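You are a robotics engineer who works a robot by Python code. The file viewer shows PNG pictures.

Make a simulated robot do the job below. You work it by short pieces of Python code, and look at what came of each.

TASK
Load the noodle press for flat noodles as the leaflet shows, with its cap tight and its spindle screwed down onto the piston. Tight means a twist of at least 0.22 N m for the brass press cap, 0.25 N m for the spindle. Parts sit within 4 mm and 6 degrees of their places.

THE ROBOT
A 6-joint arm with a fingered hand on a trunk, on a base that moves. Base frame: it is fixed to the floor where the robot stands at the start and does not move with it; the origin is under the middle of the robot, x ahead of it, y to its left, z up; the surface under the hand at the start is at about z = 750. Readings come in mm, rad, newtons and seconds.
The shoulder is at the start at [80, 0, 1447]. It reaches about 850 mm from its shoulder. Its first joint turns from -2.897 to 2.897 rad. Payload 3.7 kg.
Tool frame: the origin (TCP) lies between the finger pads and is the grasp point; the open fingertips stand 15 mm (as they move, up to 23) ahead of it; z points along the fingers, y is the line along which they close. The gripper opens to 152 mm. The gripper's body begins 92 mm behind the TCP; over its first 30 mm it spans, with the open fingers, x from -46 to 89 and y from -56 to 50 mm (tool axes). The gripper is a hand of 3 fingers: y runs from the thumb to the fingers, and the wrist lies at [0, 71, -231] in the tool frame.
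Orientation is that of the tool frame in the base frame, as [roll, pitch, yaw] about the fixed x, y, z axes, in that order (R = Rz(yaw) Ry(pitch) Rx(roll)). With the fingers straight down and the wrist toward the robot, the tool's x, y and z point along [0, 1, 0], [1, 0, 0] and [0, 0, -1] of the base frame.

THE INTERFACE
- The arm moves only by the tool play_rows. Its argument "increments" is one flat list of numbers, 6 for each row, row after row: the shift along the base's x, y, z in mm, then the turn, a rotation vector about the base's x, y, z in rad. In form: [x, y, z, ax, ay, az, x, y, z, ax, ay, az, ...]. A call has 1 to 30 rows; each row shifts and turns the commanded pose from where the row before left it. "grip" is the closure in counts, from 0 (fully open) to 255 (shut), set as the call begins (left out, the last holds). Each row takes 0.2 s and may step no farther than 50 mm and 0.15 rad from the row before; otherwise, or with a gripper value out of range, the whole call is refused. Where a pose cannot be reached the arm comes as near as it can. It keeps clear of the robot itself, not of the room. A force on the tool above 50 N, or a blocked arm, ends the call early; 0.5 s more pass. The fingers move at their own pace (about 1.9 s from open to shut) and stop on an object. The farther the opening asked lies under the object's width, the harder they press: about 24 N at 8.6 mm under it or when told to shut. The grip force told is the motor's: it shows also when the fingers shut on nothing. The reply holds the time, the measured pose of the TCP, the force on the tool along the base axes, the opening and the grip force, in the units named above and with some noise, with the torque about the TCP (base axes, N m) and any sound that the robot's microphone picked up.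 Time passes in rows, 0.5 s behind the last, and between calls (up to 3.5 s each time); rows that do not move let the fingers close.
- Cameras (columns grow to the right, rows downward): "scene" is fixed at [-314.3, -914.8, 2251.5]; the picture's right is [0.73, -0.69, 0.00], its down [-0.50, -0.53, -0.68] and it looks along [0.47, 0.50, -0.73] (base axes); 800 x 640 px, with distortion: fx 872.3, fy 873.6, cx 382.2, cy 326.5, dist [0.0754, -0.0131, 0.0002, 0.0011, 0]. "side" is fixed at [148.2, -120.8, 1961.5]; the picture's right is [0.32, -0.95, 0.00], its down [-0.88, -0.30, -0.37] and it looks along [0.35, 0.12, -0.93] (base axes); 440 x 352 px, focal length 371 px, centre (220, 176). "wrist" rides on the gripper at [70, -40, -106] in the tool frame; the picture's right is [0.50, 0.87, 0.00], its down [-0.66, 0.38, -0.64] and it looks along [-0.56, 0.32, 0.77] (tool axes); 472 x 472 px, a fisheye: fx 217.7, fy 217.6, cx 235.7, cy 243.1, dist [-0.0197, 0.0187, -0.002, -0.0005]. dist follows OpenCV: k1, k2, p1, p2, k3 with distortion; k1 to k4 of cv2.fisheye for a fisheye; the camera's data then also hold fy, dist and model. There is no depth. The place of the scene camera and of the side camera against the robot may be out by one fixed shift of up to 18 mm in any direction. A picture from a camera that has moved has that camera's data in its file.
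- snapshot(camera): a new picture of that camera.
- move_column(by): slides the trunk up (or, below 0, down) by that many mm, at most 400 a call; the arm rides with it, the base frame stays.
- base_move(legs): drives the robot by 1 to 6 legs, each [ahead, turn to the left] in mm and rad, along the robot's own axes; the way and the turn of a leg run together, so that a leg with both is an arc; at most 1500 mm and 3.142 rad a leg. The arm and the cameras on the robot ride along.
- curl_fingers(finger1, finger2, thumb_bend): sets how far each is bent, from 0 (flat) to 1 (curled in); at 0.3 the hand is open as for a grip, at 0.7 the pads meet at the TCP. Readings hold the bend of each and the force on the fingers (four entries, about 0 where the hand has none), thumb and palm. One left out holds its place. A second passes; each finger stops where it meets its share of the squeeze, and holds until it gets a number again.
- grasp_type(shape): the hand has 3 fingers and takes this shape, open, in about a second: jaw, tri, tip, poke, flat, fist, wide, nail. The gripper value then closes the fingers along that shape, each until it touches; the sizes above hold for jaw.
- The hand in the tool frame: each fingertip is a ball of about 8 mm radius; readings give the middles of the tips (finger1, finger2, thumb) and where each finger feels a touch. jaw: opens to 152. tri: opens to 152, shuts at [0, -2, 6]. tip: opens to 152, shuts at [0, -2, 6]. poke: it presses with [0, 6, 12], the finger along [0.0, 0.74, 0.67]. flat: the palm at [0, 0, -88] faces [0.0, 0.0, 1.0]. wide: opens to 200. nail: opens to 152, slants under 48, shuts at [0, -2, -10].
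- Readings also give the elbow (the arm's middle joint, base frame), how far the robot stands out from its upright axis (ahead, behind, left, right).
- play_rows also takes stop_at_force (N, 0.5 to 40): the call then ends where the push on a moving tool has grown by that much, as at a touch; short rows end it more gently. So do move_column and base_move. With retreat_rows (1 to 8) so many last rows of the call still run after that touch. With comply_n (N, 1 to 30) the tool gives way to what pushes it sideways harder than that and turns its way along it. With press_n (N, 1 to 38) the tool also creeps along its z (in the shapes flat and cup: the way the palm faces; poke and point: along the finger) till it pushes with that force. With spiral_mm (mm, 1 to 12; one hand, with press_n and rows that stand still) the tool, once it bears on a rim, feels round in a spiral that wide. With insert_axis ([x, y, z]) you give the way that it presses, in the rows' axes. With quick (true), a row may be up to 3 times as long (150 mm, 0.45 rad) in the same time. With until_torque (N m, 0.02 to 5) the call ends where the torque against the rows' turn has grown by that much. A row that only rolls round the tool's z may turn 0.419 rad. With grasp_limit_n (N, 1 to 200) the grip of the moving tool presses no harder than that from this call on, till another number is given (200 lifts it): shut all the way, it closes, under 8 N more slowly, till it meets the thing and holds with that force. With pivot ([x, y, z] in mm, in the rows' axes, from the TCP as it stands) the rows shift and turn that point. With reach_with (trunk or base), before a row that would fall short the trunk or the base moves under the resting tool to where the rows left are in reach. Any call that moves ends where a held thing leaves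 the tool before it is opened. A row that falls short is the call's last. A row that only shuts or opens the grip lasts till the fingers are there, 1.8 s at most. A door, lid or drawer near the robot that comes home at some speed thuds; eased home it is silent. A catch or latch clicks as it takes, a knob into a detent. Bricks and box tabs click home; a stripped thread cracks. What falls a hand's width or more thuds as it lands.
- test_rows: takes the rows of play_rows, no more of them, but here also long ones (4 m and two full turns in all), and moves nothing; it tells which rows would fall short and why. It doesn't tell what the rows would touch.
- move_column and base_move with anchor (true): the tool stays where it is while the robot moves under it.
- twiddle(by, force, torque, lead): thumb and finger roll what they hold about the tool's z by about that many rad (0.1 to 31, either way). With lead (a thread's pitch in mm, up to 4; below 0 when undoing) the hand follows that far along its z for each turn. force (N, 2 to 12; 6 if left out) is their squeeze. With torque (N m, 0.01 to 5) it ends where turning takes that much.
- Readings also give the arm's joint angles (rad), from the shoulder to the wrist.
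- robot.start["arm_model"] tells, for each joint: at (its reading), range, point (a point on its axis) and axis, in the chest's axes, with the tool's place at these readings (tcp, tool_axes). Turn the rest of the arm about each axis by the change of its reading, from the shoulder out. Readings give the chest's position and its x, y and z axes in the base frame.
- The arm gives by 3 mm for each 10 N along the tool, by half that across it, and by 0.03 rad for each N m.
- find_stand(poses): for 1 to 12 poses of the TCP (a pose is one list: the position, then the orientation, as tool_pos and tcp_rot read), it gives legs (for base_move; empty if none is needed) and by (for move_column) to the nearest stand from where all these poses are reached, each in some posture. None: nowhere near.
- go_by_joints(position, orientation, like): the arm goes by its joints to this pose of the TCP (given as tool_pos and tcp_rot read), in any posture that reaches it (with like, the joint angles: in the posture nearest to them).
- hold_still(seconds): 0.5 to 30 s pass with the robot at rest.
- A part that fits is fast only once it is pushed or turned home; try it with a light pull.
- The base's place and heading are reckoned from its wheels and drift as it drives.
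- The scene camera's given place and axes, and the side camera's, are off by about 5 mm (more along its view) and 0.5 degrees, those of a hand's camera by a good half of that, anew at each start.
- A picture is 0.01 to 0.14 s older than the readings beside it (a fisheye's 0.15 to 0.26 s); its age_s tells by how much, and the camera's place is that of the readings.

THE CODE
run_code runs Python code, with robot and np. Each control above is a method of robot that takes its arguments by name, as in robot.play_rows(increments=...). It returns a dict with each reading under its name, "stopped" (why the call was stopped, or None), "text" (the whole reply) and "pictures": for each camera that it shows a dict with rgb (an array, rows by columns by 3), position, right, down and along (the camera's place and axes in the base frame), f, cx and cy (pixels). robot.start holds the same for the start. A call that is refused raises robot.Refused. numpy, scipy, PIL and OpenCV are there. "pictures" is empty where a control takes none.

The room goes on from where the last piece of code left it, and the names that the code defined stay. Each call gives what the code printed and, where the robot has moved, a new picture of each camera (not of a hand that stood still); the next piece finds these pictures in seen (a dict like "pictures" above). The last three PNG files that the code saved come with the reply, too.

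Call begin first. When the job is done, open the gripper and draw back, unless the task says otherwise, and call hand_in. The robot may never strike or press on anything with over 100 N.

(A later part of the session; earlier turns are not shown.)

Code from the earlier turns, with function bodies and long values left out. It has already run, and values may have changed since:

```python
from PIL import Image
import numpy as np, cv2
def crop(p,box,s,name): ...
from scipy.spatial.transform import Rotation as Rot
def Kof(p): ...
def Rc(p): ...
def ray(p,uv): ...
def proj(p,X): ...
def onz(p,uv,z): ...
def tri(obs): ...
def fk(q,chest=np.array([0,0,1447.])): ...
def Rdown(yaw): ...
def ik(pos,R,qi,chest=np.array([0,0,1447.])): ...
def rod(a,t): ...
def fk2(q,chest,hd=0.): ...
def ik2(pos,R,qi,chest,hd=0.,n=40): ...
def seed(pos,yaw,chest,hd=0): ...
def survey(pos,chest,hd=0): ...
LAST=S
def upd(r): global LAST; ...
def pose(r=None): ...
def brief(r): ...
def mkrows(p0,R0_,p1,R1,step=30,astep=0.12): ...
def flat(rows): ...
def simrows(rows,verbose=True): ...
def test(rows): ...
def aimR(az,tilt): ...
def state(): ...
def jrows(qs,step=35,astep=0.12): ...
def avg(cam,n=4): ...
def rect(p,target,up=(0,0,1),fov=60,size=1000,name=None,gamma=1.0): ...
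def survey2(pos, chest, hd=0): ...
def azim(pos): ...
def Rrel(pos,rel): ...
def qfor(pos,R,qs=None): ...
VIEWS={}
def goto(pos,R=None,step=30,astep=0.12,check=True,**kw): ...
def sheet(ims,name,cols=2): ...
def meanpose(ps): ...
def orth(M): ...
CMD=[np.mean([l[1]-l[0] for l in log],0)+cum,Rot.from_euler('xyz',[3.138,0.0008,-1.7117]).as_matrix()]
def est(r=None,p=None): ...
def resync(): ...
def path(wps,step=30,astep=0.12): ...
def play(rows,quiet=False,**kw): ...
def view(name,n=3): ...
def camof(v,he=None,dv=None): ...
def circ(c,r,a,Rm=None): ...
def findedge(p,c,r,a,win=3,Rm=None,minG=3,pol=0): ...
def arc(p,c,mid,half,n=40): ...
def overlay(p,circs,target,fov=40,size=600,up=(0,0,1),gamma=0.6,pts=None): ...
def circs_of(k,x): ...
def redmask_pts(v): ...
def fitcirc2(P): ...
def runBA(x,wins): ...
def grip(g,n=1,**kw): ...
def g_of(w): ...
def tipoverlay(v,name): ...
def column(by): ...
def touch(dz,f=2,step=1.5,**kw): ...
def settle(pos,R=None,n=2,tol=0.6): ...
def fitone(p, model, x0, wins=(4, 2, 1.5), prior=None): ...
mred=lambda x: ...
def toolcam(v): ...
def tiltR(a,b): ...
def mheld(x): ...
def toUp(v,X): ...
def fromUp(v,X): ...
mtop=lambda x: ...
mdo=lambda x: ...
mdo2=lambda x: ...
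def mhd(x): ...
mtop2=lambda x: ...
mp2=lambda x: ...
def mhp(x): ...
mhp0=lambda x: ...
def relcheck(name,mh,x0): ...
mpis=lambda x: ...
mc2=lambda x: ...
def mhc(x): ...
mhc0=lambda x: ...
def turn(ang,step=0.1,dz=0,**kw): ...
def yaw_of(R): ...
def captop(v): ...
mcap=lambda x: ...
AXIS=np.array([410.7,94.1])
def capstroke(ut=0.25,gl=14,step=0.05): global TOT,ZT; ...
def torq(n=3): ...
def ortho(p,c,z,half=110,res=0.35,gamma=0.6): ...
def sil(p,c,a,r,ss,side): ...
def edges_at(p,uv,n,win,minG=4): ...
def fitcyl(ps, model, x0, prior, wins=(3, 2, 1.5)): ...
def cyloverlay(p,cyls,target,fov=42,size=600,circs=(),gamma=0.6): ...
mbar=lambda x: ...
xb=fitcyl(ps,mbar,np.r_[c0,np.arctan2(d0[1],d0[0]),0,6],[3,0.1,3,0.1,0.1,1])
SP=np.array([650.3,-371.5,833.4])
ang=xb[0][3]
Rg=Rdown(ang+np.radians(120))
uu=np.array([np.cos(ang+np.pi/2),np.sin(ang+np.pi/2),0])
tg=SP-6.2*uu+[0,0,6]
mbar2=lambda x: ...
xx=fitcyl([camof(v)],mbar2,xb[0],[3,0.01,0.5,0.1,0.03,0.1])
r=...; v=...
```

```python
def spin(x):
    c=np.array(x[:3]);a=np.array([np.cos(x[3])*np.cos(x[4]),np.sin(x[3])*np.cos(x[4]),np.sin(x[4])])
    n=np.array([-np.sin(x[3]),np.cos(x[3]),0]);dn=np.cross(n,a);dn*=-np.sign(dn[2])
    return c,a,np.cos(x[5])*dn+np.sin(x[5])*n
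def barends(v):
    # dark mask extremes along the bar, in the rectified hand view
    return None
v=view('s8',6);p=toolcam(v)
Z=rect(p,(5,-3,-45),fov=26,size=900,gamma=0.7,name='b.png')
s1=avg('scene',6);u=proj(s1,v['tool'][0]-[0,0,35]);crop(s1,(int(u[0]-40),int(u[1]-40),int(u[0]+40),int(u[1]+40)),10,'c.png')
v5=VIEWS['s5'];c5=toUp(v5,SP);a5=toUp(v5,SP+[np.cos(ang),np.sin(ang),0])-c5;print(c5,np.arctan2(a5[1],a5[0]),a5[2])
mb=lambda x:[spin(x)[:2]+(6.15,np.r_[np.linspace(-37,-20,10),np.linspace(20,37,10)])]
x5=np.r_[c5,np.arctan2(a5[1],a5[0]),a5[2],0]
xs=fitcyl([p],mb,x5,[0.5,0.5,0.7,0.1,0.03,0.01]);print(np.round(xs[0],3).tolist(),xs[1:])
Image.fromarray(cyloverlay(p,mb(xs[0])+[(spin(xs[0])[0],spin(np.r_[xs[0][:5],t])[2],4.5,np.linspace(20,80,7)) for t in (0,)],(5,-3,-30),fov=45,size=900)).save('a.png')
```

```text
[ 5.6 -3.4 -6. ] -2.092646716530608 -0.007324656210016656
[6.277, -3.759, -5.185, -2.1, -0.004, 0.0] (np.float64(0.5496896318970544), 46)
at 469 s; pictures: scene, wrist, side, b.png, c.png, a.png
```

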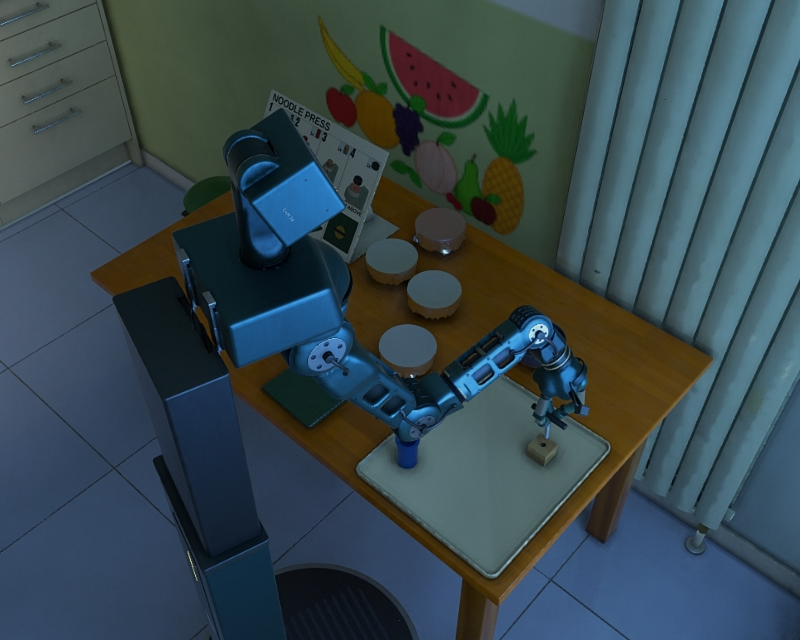

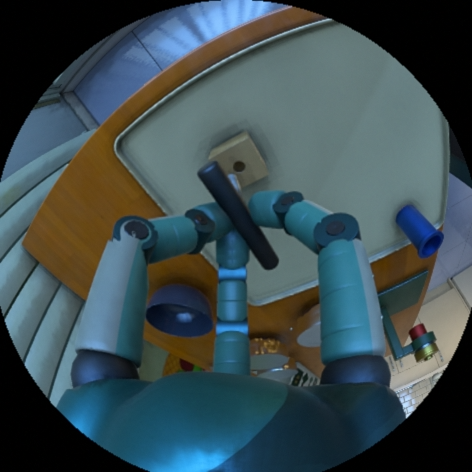

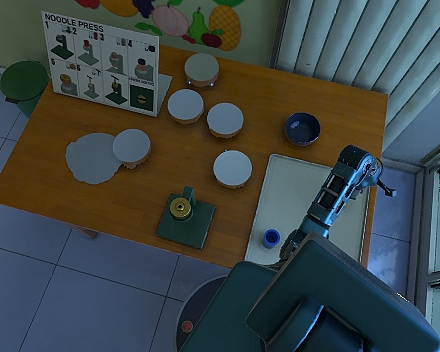

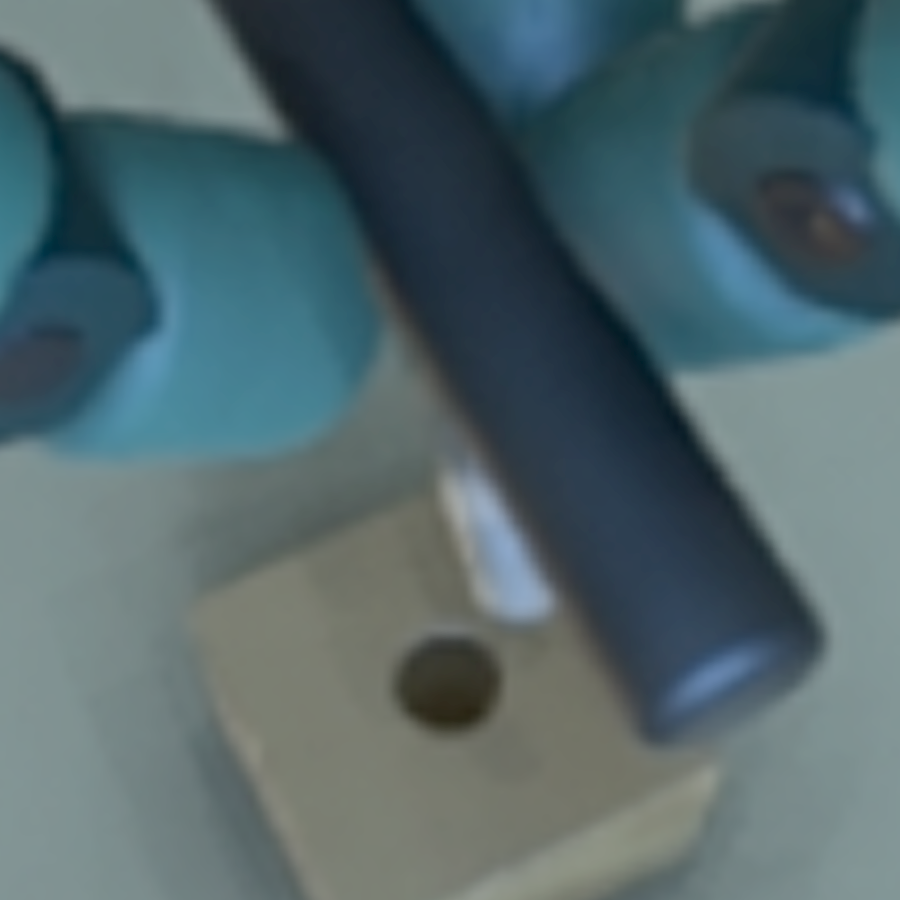

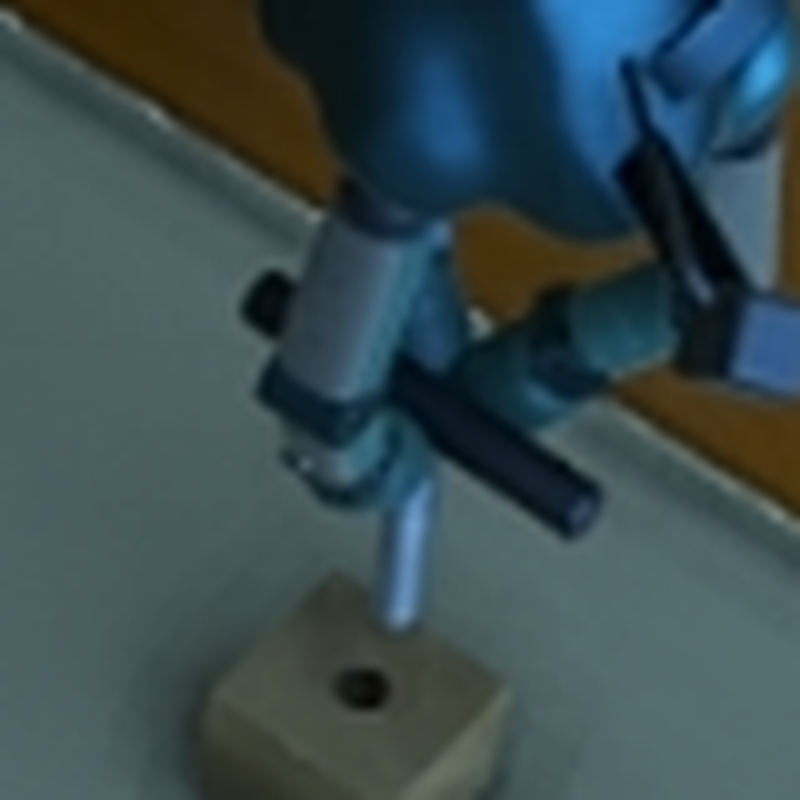

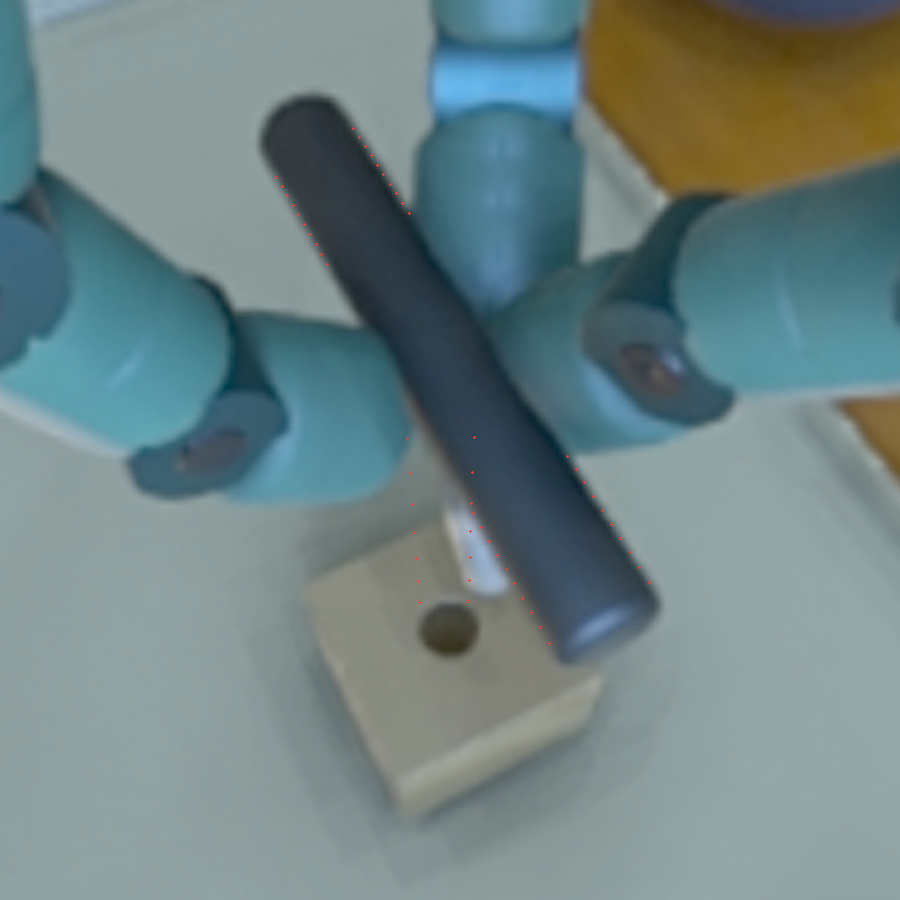

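```python
c,a,dn=spin(xs[0]);n=np.array([-np.sin(xs[0][3]),np.cos(xs[0][3]),0])
def tip_from(Zv,uv,c,a):
    d=ray(Zv,uv);t=((c-Zv['position'])@a)/(d@a);X=Zv['position']+t*d
    return X,np.linalg.norm(X-c),np.degrees(np.arctan2((X-c)@n,(X-c)@dn))
for uv in [(515,585),(513,580),(517,590)]: print(tip_from(Z,uv,c,a))
hole=onz(camof(v),proj(p,Z['position']+100*ray(Z,(447,682))),790);print('hole',hole)
o=np.array([int(u[0]-40),int(u[1]-40)]);sh=proj(s1,hole)-(o+np.array([362,689])/10-0.45)
tipsc=o+np.array([399,614])/10-0.45+sh
X=tri([(camof(v),proj(p,Z['position']+100*ray(Z,(515,585)))),(s1,tipsc)]);print(X,toUp(v,X[0]),np.linalg.norm(toUp(v,X[0])-c),(toUp(v,X[0])-c)@a)
print('bar end',proj(s1,fromUp(v,c-40*a))-sh-o,proj(s1,fromUp(v,c+40*a))-sh-o)
```

```text
(array([ -1.2,   1. , -81.7]), np.float64(77.05056184200765), np.float64(-6.562149956805494))
(array([ -0.9,   0.8, -80.1]), np.float64(75.43205783172914), np.float64(-6.489039723537394))
(array([ -1.4,   1.1, -83.4]), np.float64(78.6935571973476), np.float64(-6.633285227380819))
hole [ 649.5 -371.7  790. ]
(array([ 657.3, -371.5,  808.6]), [array([-0.1, -0.2]), array([-0.1, -0.1])]) [ -0.4   1.5 -80.1] 75.372684181785 -0.8256829116665034
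bar end [58.7 51.7] [25.2 29.3]
at 469 s; pictures: none, as the robot has not moved
```

```python
TIP=np.array([-0.8,1.0,-80.4]);CB=c.copy()
FL=np.array([1,-1,-1.])
def Rsp(psi):
    s=(TIP-CB)*FL;s/=np.linalg.norm(s);ax=np.cross(s,[0,0,1.]);
    return Rdown(psi)@Rot.from_rotvec(ax/np.linalg.norm(ax)*np.arccos(s[2])).as_matrix()
def tip_pose(X,psi):
    R=Rsp(psi);return np.array(X)-R@(TIP*FL),R
def psi_rel(pos,rel): return azim(pos)+np.pi/2+np.radians(rel)
xk=fitone([camof(VIEWS['k5'])],mcap,np.r_[AXIS,927.4],prior=[0.5,0.5,1],wins=(2,1.5));print(xk)
HOLE=np.r_[AXIS,935.9]
column(132);resync()
goto(*tip_pose((570,-150,955),psi_rel((570,-150,0),150)),step=20,astep=0.08,quiet=True)
PS=psi_rel(HOLE,163)
goto(*tip_pose(HOLE+[0,0,22],PS),step=20,astep=0.08)
v=view('s9',5);p=toolcam(v);print(LAST['joint angles'],LAST['fingertips'],LAST['finger forces'])
def tipview(v,name):
    p=toolcam(v);Z=rect(p,(5,-3,-45),fov=26,size=900,gamma=0.7);im=Z['rgb'].copy()
    Rv=(v['tool'][1].T*FL[:,None])
    s=(TIP-CB)/np.linalg.norm(TIP-CB);e1=np.cross(s,[1,0,0]);e1/=np.linalg.norm(e1);Rt=np.c_[e1,np.cross(s,e1),s]
    for cc,r_,Rm,col in [(toUp(v,HOLE),5,Rv,(255,255,0)),(toUp(v,HOLE),11,Rv,(255,255,0)),(toUp(v,HOLE-[0,0,8.5]),29.9,Rv,(255,255,0)),(TIP,4.3,Rt,(255,0,0))]:
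        for u in proj(Z,circ(cc,r_,np.linspace(0,2*np.pi,36,endpoint=False),Rm)): cv2.circle(im,tuple(np.round(u).astype(int).tolist()),1,col,-1)
    Image.fromarray(im).save(name);return Z
Z=tipview(v,'a.png');print(fromUp(v,TIP)-HOLE,fromUp(v,CB)-HOLE)
```

```text
(array([410.7,  94.1, 927.3]), np.float64(0.4608487582924008), 83)
t 471.3 pos [656.8, -371.4, 1020.6] rot [3.134, 0.005, -2.558] F [0.0, -0.3, 0.0] T [0.03, 0.02, -0.02] w 14.0 ff 14.0 stop None
   chest [125.8, -194.0, 1471.6] est-cmd [-0.3 -0.4 -2. ]
t 477.9 pos [409.4, 102.5, 1038.1] rot [3.077, -0.098, -0.885] F [-0.4, -0.4, -0.8] T [-0.02, 0.0, -0.02] w 14.0 ff 13.8 stop None
   est-cmd [-0.5  0.6  0.3] [-0.0052, -0.0024, 0.0028] []
[-1.363, 0.201, 0.0, 2.005, -0.321, -1.641, -2.864] [[16.9, 10.4, 5.8], [-7.6, 3.7, 2.7], [-0.1, -7.9, 4.1]] [15.0, 10.5, 0.0, 0.1, 8.5, 0.0]
[-0.8  0.6 21.7] [-0.9  0.9 97.4]
at 478 s; pictures: scene, wrist, side, a.png
```

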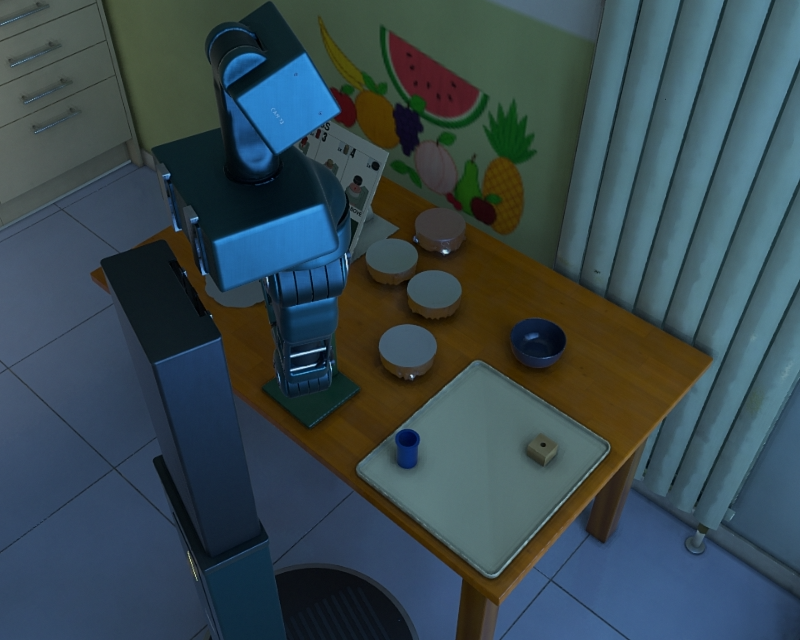

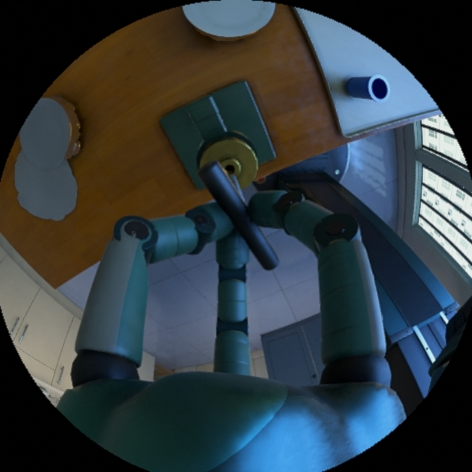

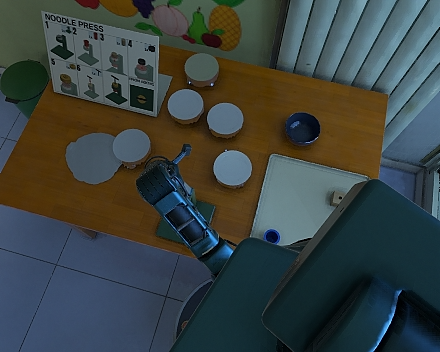

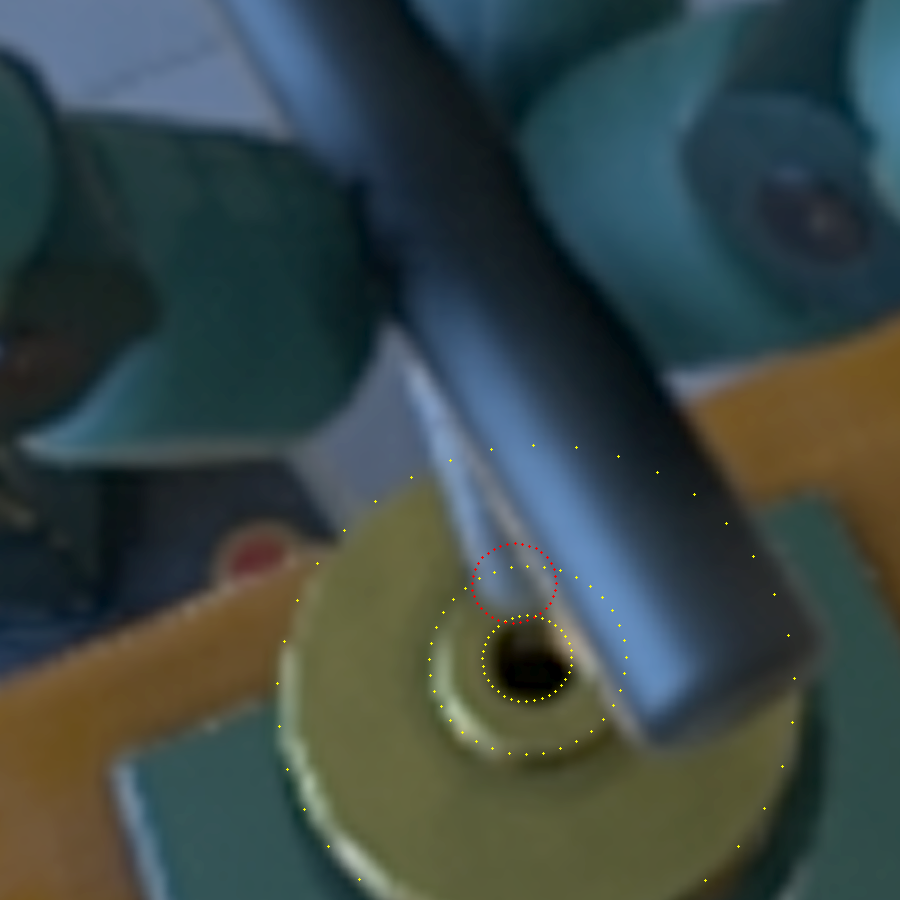

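```python
play([[0.35,-0.25,-8.4,0,0,0]]*2,quiet=True)
v=view('s10',5);Z=tipview(v,'a.png');print(fromUp(v,TIP)-HOLE,fromUp(v,CB)-HOLE)
xk=fitone([camof(v)],lambda x:[(np.r_[x,927.3],29.9,-20,70,0)],AXIS,wins=(2,1.5));print(xk)
```

```text
[-0.3 -0.3  5.5] [-0.4 -0.  81.2]
(array([410.6,  93.8]), np.float64(0.6245401397864483), 38)
at 480 s; pictures: scene, wrist, side, a.png
```

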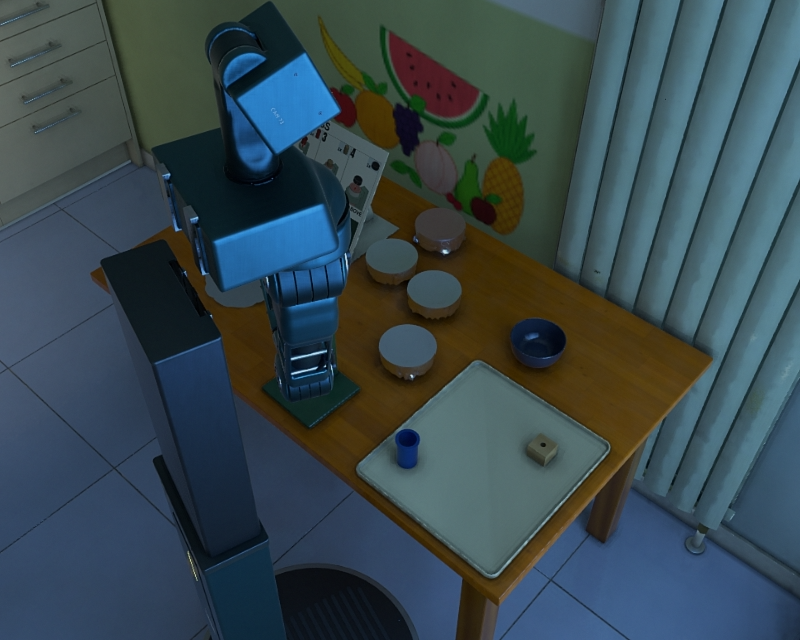

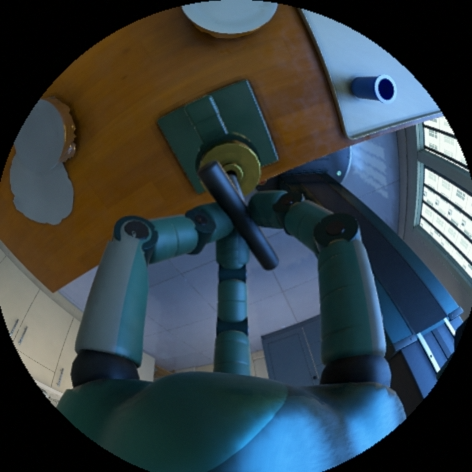

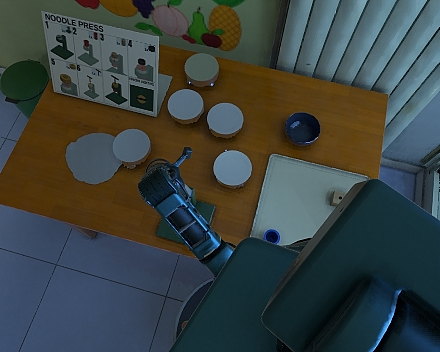

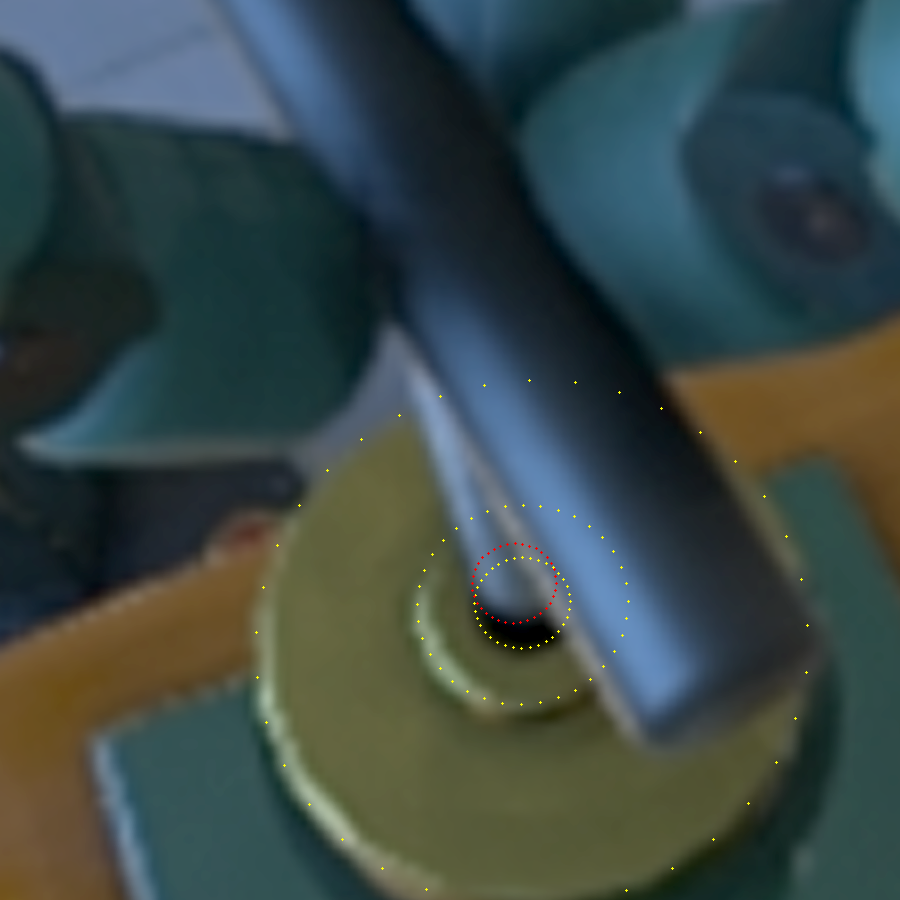

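```python
r=touch(-15,2,0.5);print(r['finger forces'])
v=view('s11',5);Z=tipview(v,'a.png');print(fromUp(v,TIP)-HOLE,fromUp(v,CB)-HOLE,LAST['mean force'],LAST['ft_torque'])
print(np.round(fitcyl([toolcam(v)],mb,xs[0],[0.5,0.5,0.7,0.1,0.03,0.01],wins=(2,1.5))[0],3).tolist())
```

```text
t 482.9 pos [409.0, 101.5, 1014.4] rot [3.076, -0.098, -0.886] F [-1.8, 1.6, -2.7] T [-0.01, -0.03, -0.01] w 14.0 ff 13.7 stop stopped in row 13: the force on the tool changed by as much as was asked; the commanded pose now lies on the row's line, as far along as the tool got
   est-cmd [0. 0. 0.] [0.0, 0.0, 0.0] []
[15.1, 11.0, 0.1, 0.0, 9.9, 0.1]
[-0.8 -0.2 -0.9] [-0.9  0.1 74.8] [-2.12, 1.54, -1.87] [0.0, 0.01, -0.02]
[6.602, -3.949, -4.295, -2.093, 0.011, 0.0]
at 483 s; pictures: scene, wrist, side, a.png
```

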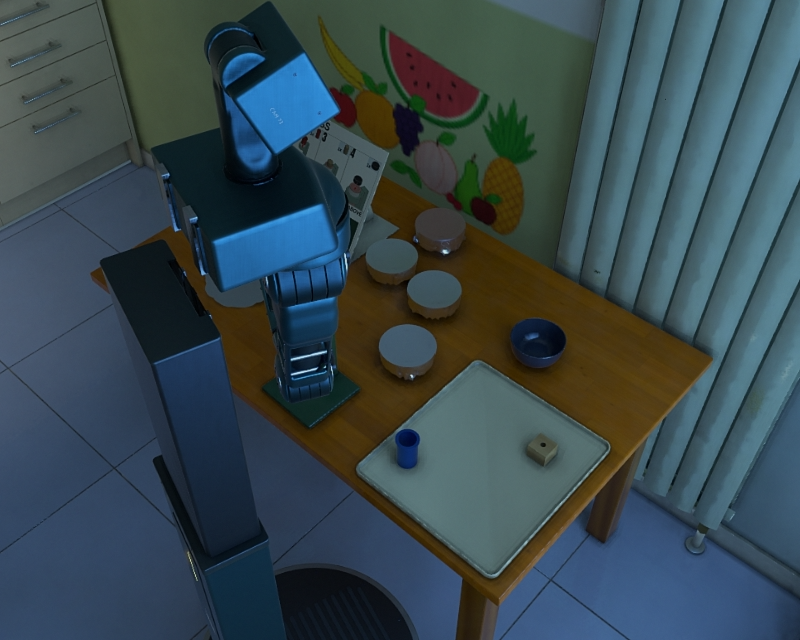

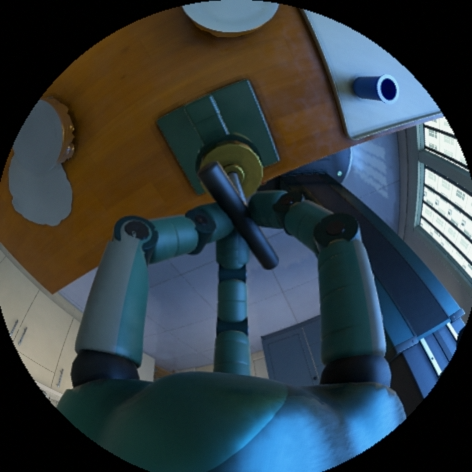

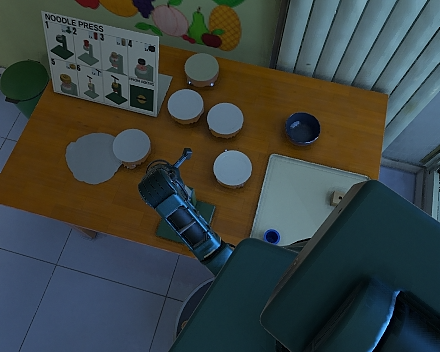

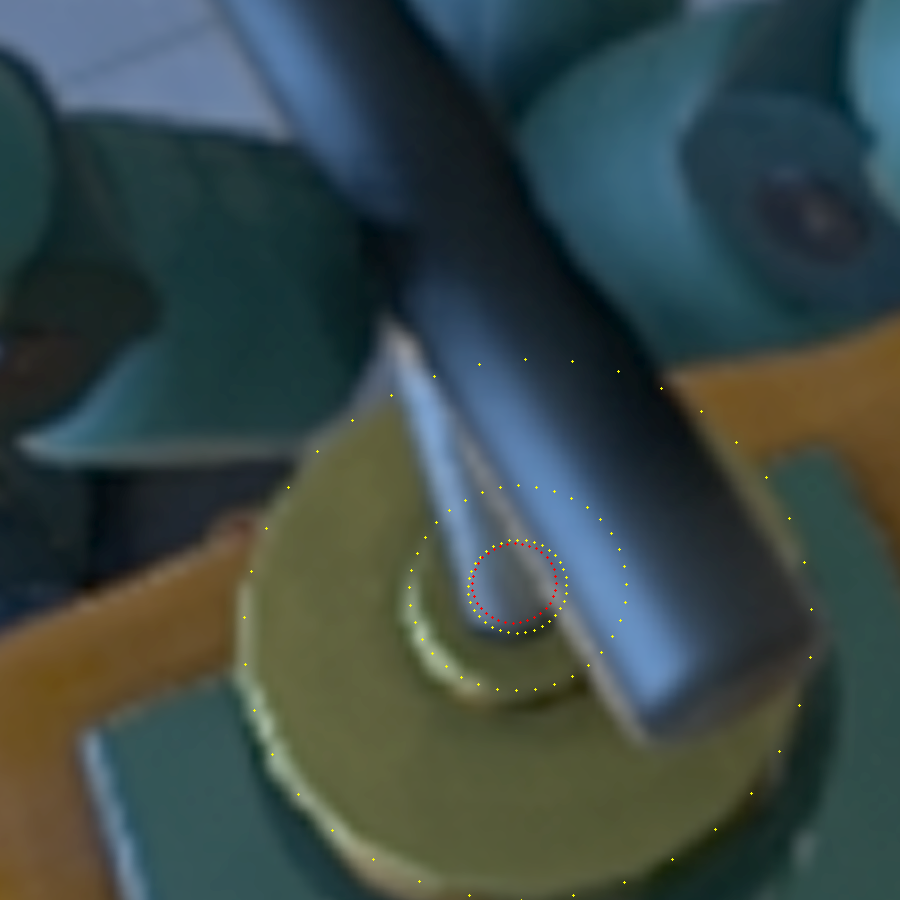

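```python
def orbit_rows(ang,ctr,step=0.06,dz=0):
    n=int(np.ceil(abs(ang)/step));p=CMD[0].copy();rows=[];Rz=rod([0,0,1],ang/n)
    for i in range(n):
        p1=np.r_[ctr,0]+Rz@(p-np.r_[ctr,0])+[0,0,dz/n];rows.append(list(np.r_[p1-p,0,0,ang/n]));p=p1
    return rows
play([[-0.4,0.3,-0.5,0,0,0],[0]*6,[0]*6],quiet=True);print(LAST['mean force'])
ctr=(CMD[0]+CMD[1]@(CB*FL))[:2];print(ctr)
for a_ in (0.9,0.8,0.7,0.6):
    rows=orbit_rows(-a_,ctr,0.05,dz=-0.5*a_)
    if simrows(rows)<0.5: break
print(a_,robot.test_rows(increments=flat(rows))['text'])
r=play(rows,until_torque=0.15)
v=view('s12',5);Z=tipview(v,'a.png');print(fromUp(v,TIP)-HOLE,fromUp(v,CB)-HOLE,LAST['mean force'],LAST['ft_torque'],LAST['joint angles'])
print(np.round(fitcyl([toolcam(v)],mb,xs[0],[0.5,0.5,0.7,0.1,0.03,0.01],wins=(2,1.5))[0],3).tolist())
```

```text
[-0.72, 0.44, -0.05]
[409.6  94.7]
sim: worst err 0.0, min elbow z 1143, q end [-1.39, 0.31, 0.0, 1.74, -0.68, -1.9, -2.1]
0.9 every row is in reach
fingertips at the last pose, as now bent (base frame): [[402.0, 85.0, 1011.0], [413.0, 108.0, 1012.0], [424.0, 98.0, 1012.0]]
t 488.0 pos [415.5, 100.5, 1015.9] rot [3.083, -0.098, -1.785] F [1.2, 1.3, -2.7] T [-0.01, -0.02, 0.04] w 13.4 ff 13.8 stop None
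   est-cmd [0.2 0.1 1.4] [-0.0027, -0.0056, 0.0021] []
[-0.4  0.2 -0.7] [-0.6  0.8 75. ] [0.1, 2.65, -2.58] [-0.02, 0.0, -0.01] [-1.389, 0.311, 0.0, 1.745, -0.686, -1.902, -2.108]
[6.544, -3.918, -4.48, -2.079, -0.014, 0.0]
at 488 s; pictures: scene, wrist, side, a.png
```

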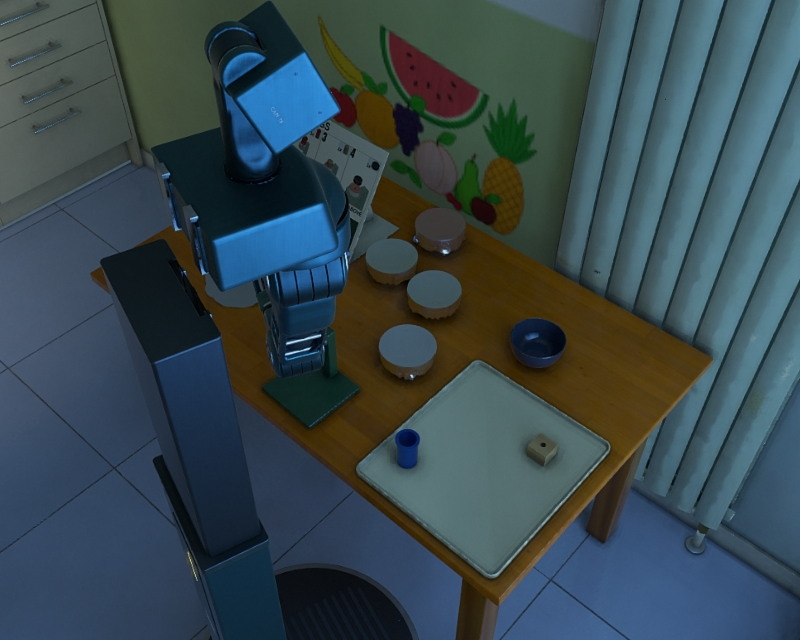

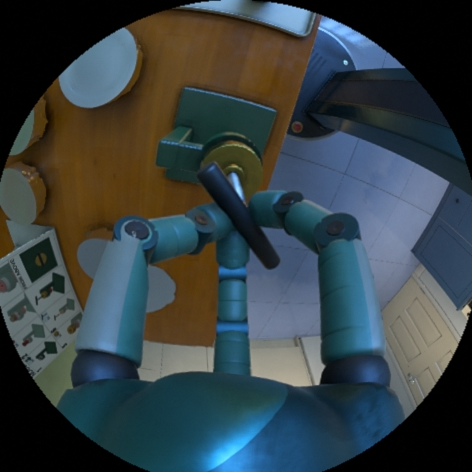

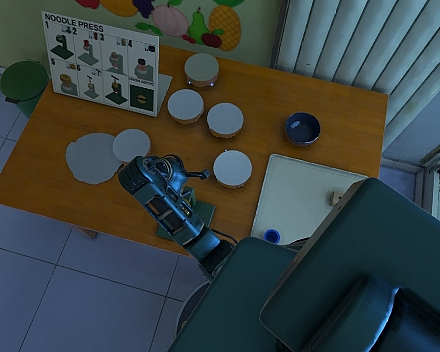

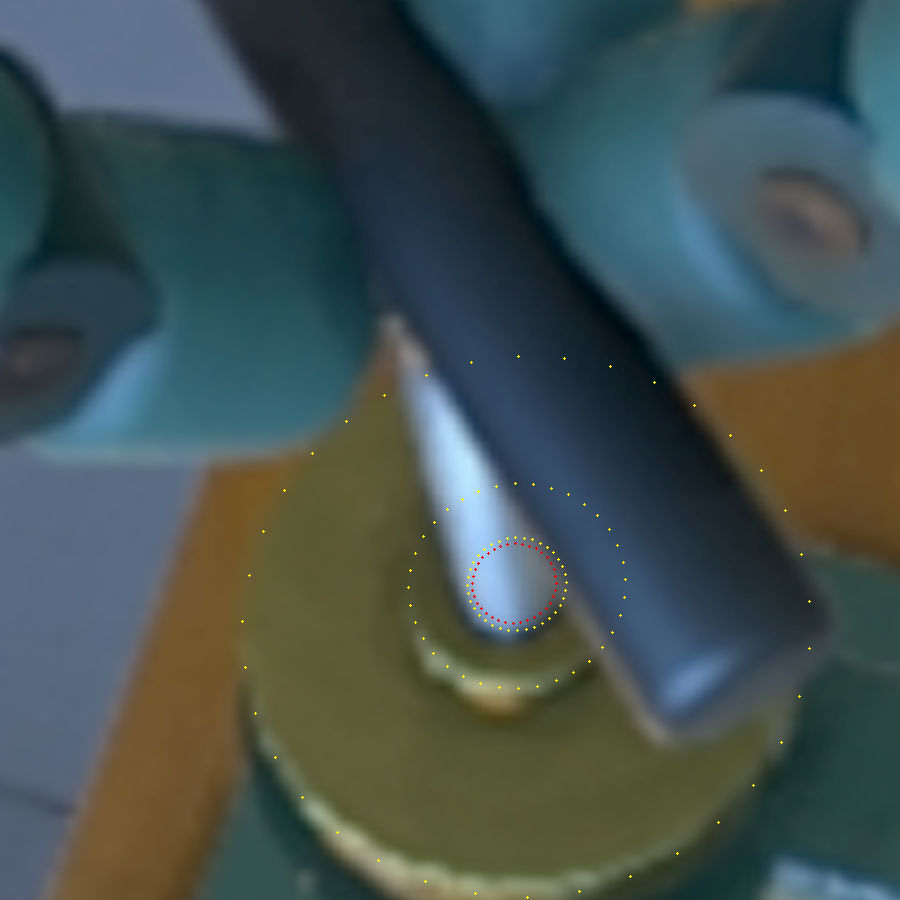

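```python
play([[0,0.4,-0.7,0,0,0],[0]*6,[0]*6],quiet=True);print(LAST['mean force'])
r=grip(g_of(32),4);print(r['finger forces'],r['fingertips'],r.get('mean force'))
v=view('s13',5);Z=tipview(v,'a.png')
xx=fitcyl([toolcam(v)],mb,xs[0],[0.5,0.5,0.7,0.1,0.03,0.01],wins=(2,1.5));print(np.round(xx[0],3).tolist(),xx[1:])
c_,a_,_=spin(xx[0]);cw=fromUp(v,c_);aw=fromUp(v,c_+a_)-cw;print(cw,np.degrees(np.arctan2(aw[1],aw[0])),aw[2])
```

```text
[0.86, 1.72, -0.17]
t 490.7 pos [415.3, 100.9, 1015.6] rot [3.083, -0.098, -1.785] F [0.5, 0.2, -0.2] T [-0.02, 0.0, 0.01] w 32.3 ff 0.1 stop None
   est-cmd [0.4 0.3 1.9] [-0.003, -0.0056, 0.002] []
[0.0, 0.0, 0.0, 0.1, 0.1, 0.0] [[20.6, 11.8, 6.2], [-21.1, 12.0, 6.7], [-0.7, -23.4, 5.7]] [0.15, 0.37, -0.09]
[6.481, -3.882, -4.255, -2.078, -0.012, 0.0] (np.float64(0.6081734668050897), 46)
[ 409.8   94.8 1011.4] 138.66305413251146 -0.008997283675057588
at 491 s; pictures: scene, wrist, side, a.png
```

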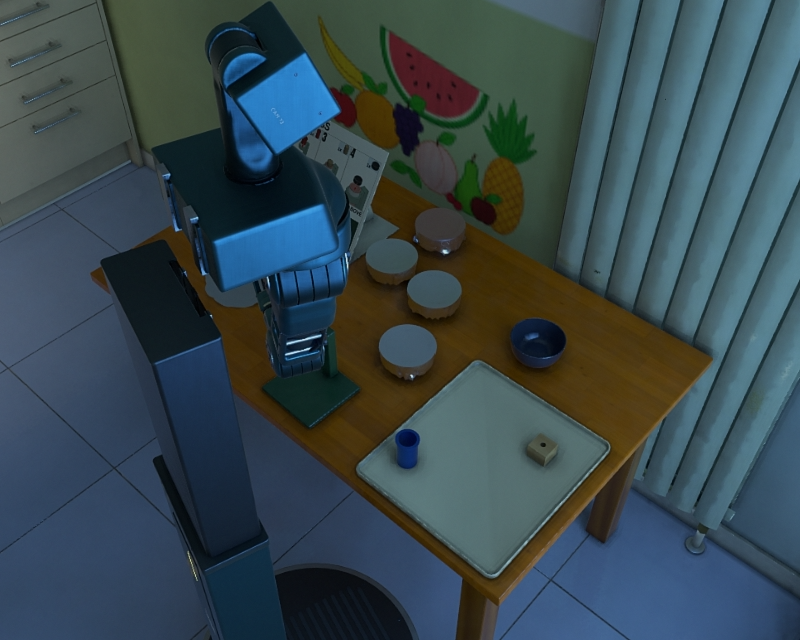

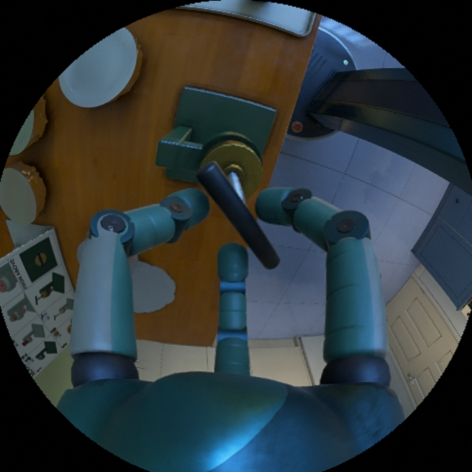

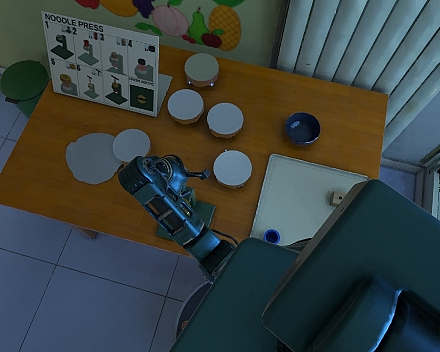

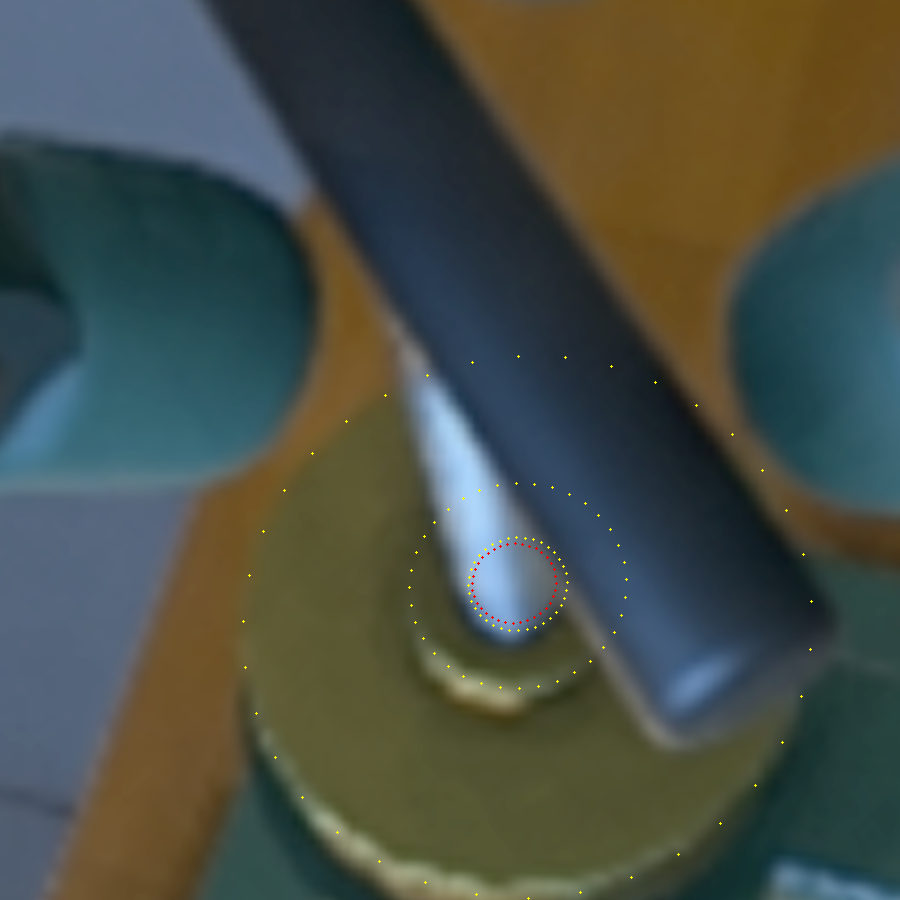

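```python
resync()
goto(CMD[0]+[0,0,30],None,step=6,stop_at_force=3,quiet=True)
grip(0,6,quiet=True)
AX2=np.array([410.3,94.4]);BZ=1011.;BA=np.radians(138.7)
Rk=Rrel(HOLE,150);F1=np.array([72.8,41.9,6.5]);RHO=32.
def crank_pose(phi,zb): return np.r_[AX2+RHO*np.array([np.cos(phi),np.sin(phi)]),zb-2]-Rk@F1
PHI=BA+np.pi/2
goto(crank_pose(PHI,BZ)+[0,0,32],Rk,step=15,quiet=True)
def barfit(v,a0,z0,wins=(4,2,1.5)):
    m=lambda x:[(np.r_[AX2,x[0]],np.array([np.cos(x[1]),np.sin(x[1]),0]),6.1,np.linspace(-37,37,30))]
    x=fitcyl([camof(v)],m,[z0,a0],[10,0.5],wins=wins);return x,m(x[0])
v=view('s14');x_,m_=barfit(v,BA,BZ);print(x_[0][0],np.degrees(x_[0][1]),x_[1],LAST['joint angles'])
Image.fromarray(cyloverlay(camof(v),m_,np.r_[AX2,990],fov=60,size=800,circs=[(HOLE,11)])).save('a.png')
```

```text
1013.4637380710968 138.7254887743638 0.6542057588341489 [-1.456, 0.283, 0.0, 1.909, -0.449, -1.635, -2.557]
at 498 s; pictures: scene, wrist, side, a.png
```

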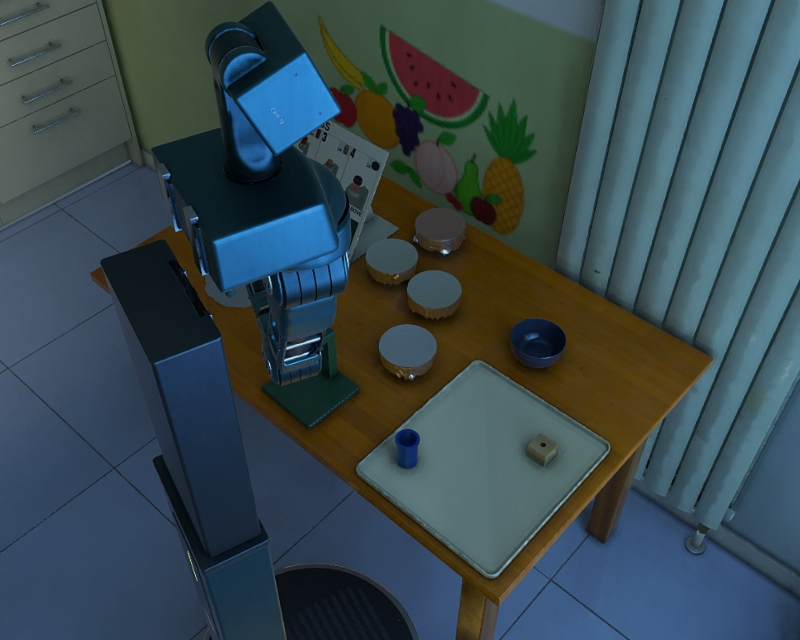

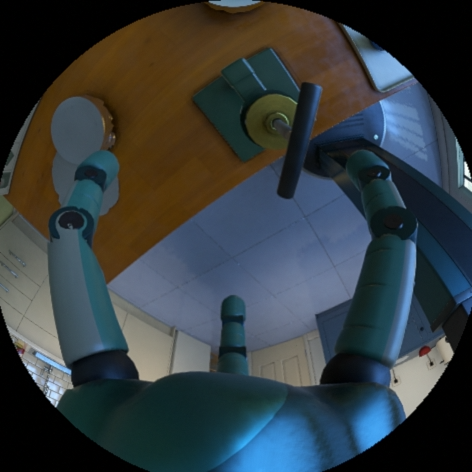

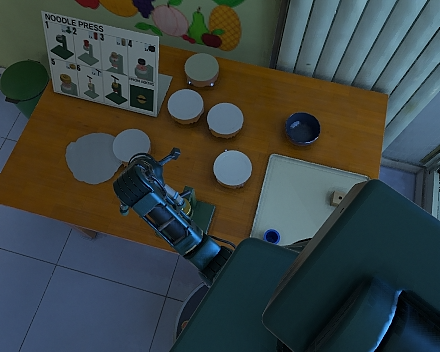

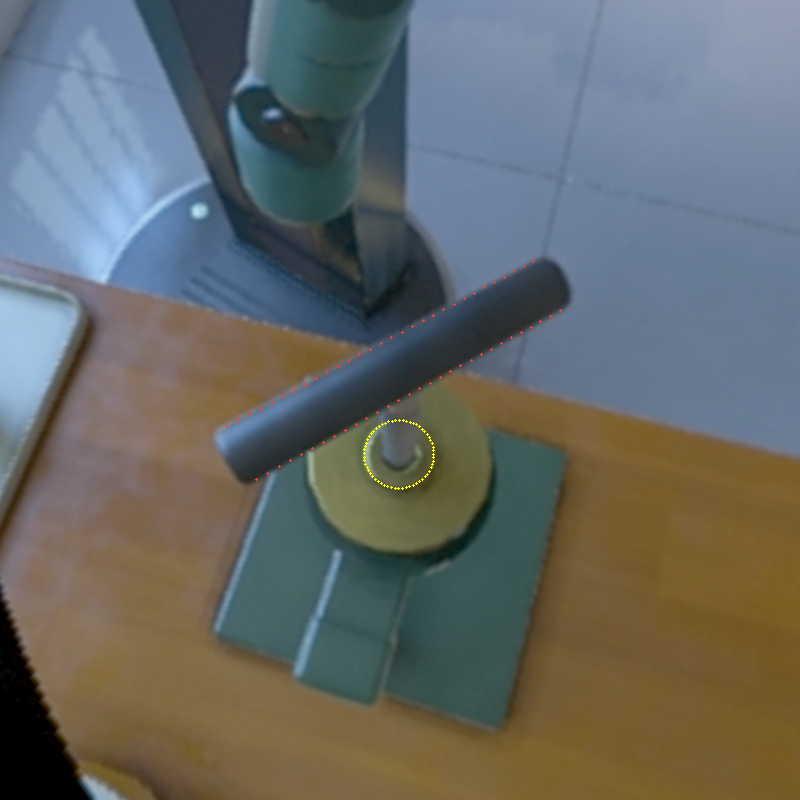

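```python
BZ=1012.
goto(crank_pose(PHI,BZ),Rk,step=5,stop_at_force=3,quiet=True)
def crank(ang,dz,f=4,n=None):
    global PHI,BZ
    n=n or int(np.ceil(abs(ang)/np.radians(12)))
    p=CMD[0].copy();rows=[]
    for i in range(1,n+1):
        p1=crank_pose(PHI-ang*i/n,BZ+dz*i/n);rows.append(list(np.r_[p1-p,0,0,0]));p=p1
    assert simrows(rows,False)<1
    r=play(rows,stop_at_force=f)
    if r['stopped']:
        e=est();tip=e[0]+e[1]@F1;ph=np.arctan2(*(tip[:2]-AX2)[::-1]);d=(PHI-ph+0.3)%(2*np.pi)-0.3;BZ+=dz*d/ang;PHI-=d
    else: PHI-=ang;BZ+=dz
    return r
PHI0=PHI
r=crank(np.radians(75),0)
v=view('s15');x_,m_=barfit(v,PHI-np.radians(30),BZ);print(x_[0][0],np.degrees(x_[0][1]),np.degrees(PHI),x_[1],LAST['mean force'],LAST.get('touch'))
ims=[cyloverlay(camof(v),m_,np.r_[AX2,990],fov=60,size=700,circs=[(HOLE,11)])]
if not r['stopped']:
    r=crank(2*np.pi,-2.5,n=30)
    v=view('s16');x_,m_=barfit(v,PHI-np.radians(30),BZ);print(x_[0][0],np.degrees(x_[0][1]),np.degrees(PHI),x_[1],LAST['mean force'],LAST.get('touch'))
    ims.append(cyloverlay(camof(v),m_,np.r_[AX2,990],fov=60,size=700,circs=[(HOLE,11)]))
sheet(ims,'a.png')
```

```text
t 501.8 pos [387.3, 192.4, 1017.2] rot [3.138, 0.001, -1.115] F [-0.4, -1.9, -0.5] T [-0.02, 0.0, -0.05] w 150.8 ff 0.0 stop None
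   est-cmd [-0.3 -0.1  0.9] [-0.0009, 0.0039, 0.0015] []
1011.0101362396359 127.43425562029736 153.70000000000002 0.9000972194881588 [-0.78, -0.95, 0.57] [[71.6, 35.9, 4.0], None, None]
t 510.9 pos [386.9, 191.3, 1012.8] rot [3.138, 0.0, -1.113] F [-0.8, -1.4, 0.0] T [-0.04, 0.0, -0.03] w 151.8 ff 0.1 stop None
   est-cmd [-0.3 -0.4 -0.7] [-0.0016, 0.0032, 0.0018] []
1010.4702976218248 -231.2139542397589 -206.29999999999998 0.8307920624885091 [-0.87, -1.35, 0.15] [[70.5, 35.7, 3.3], None, None]
at 511 s; pictures: scene, wrist, side, a.png
```

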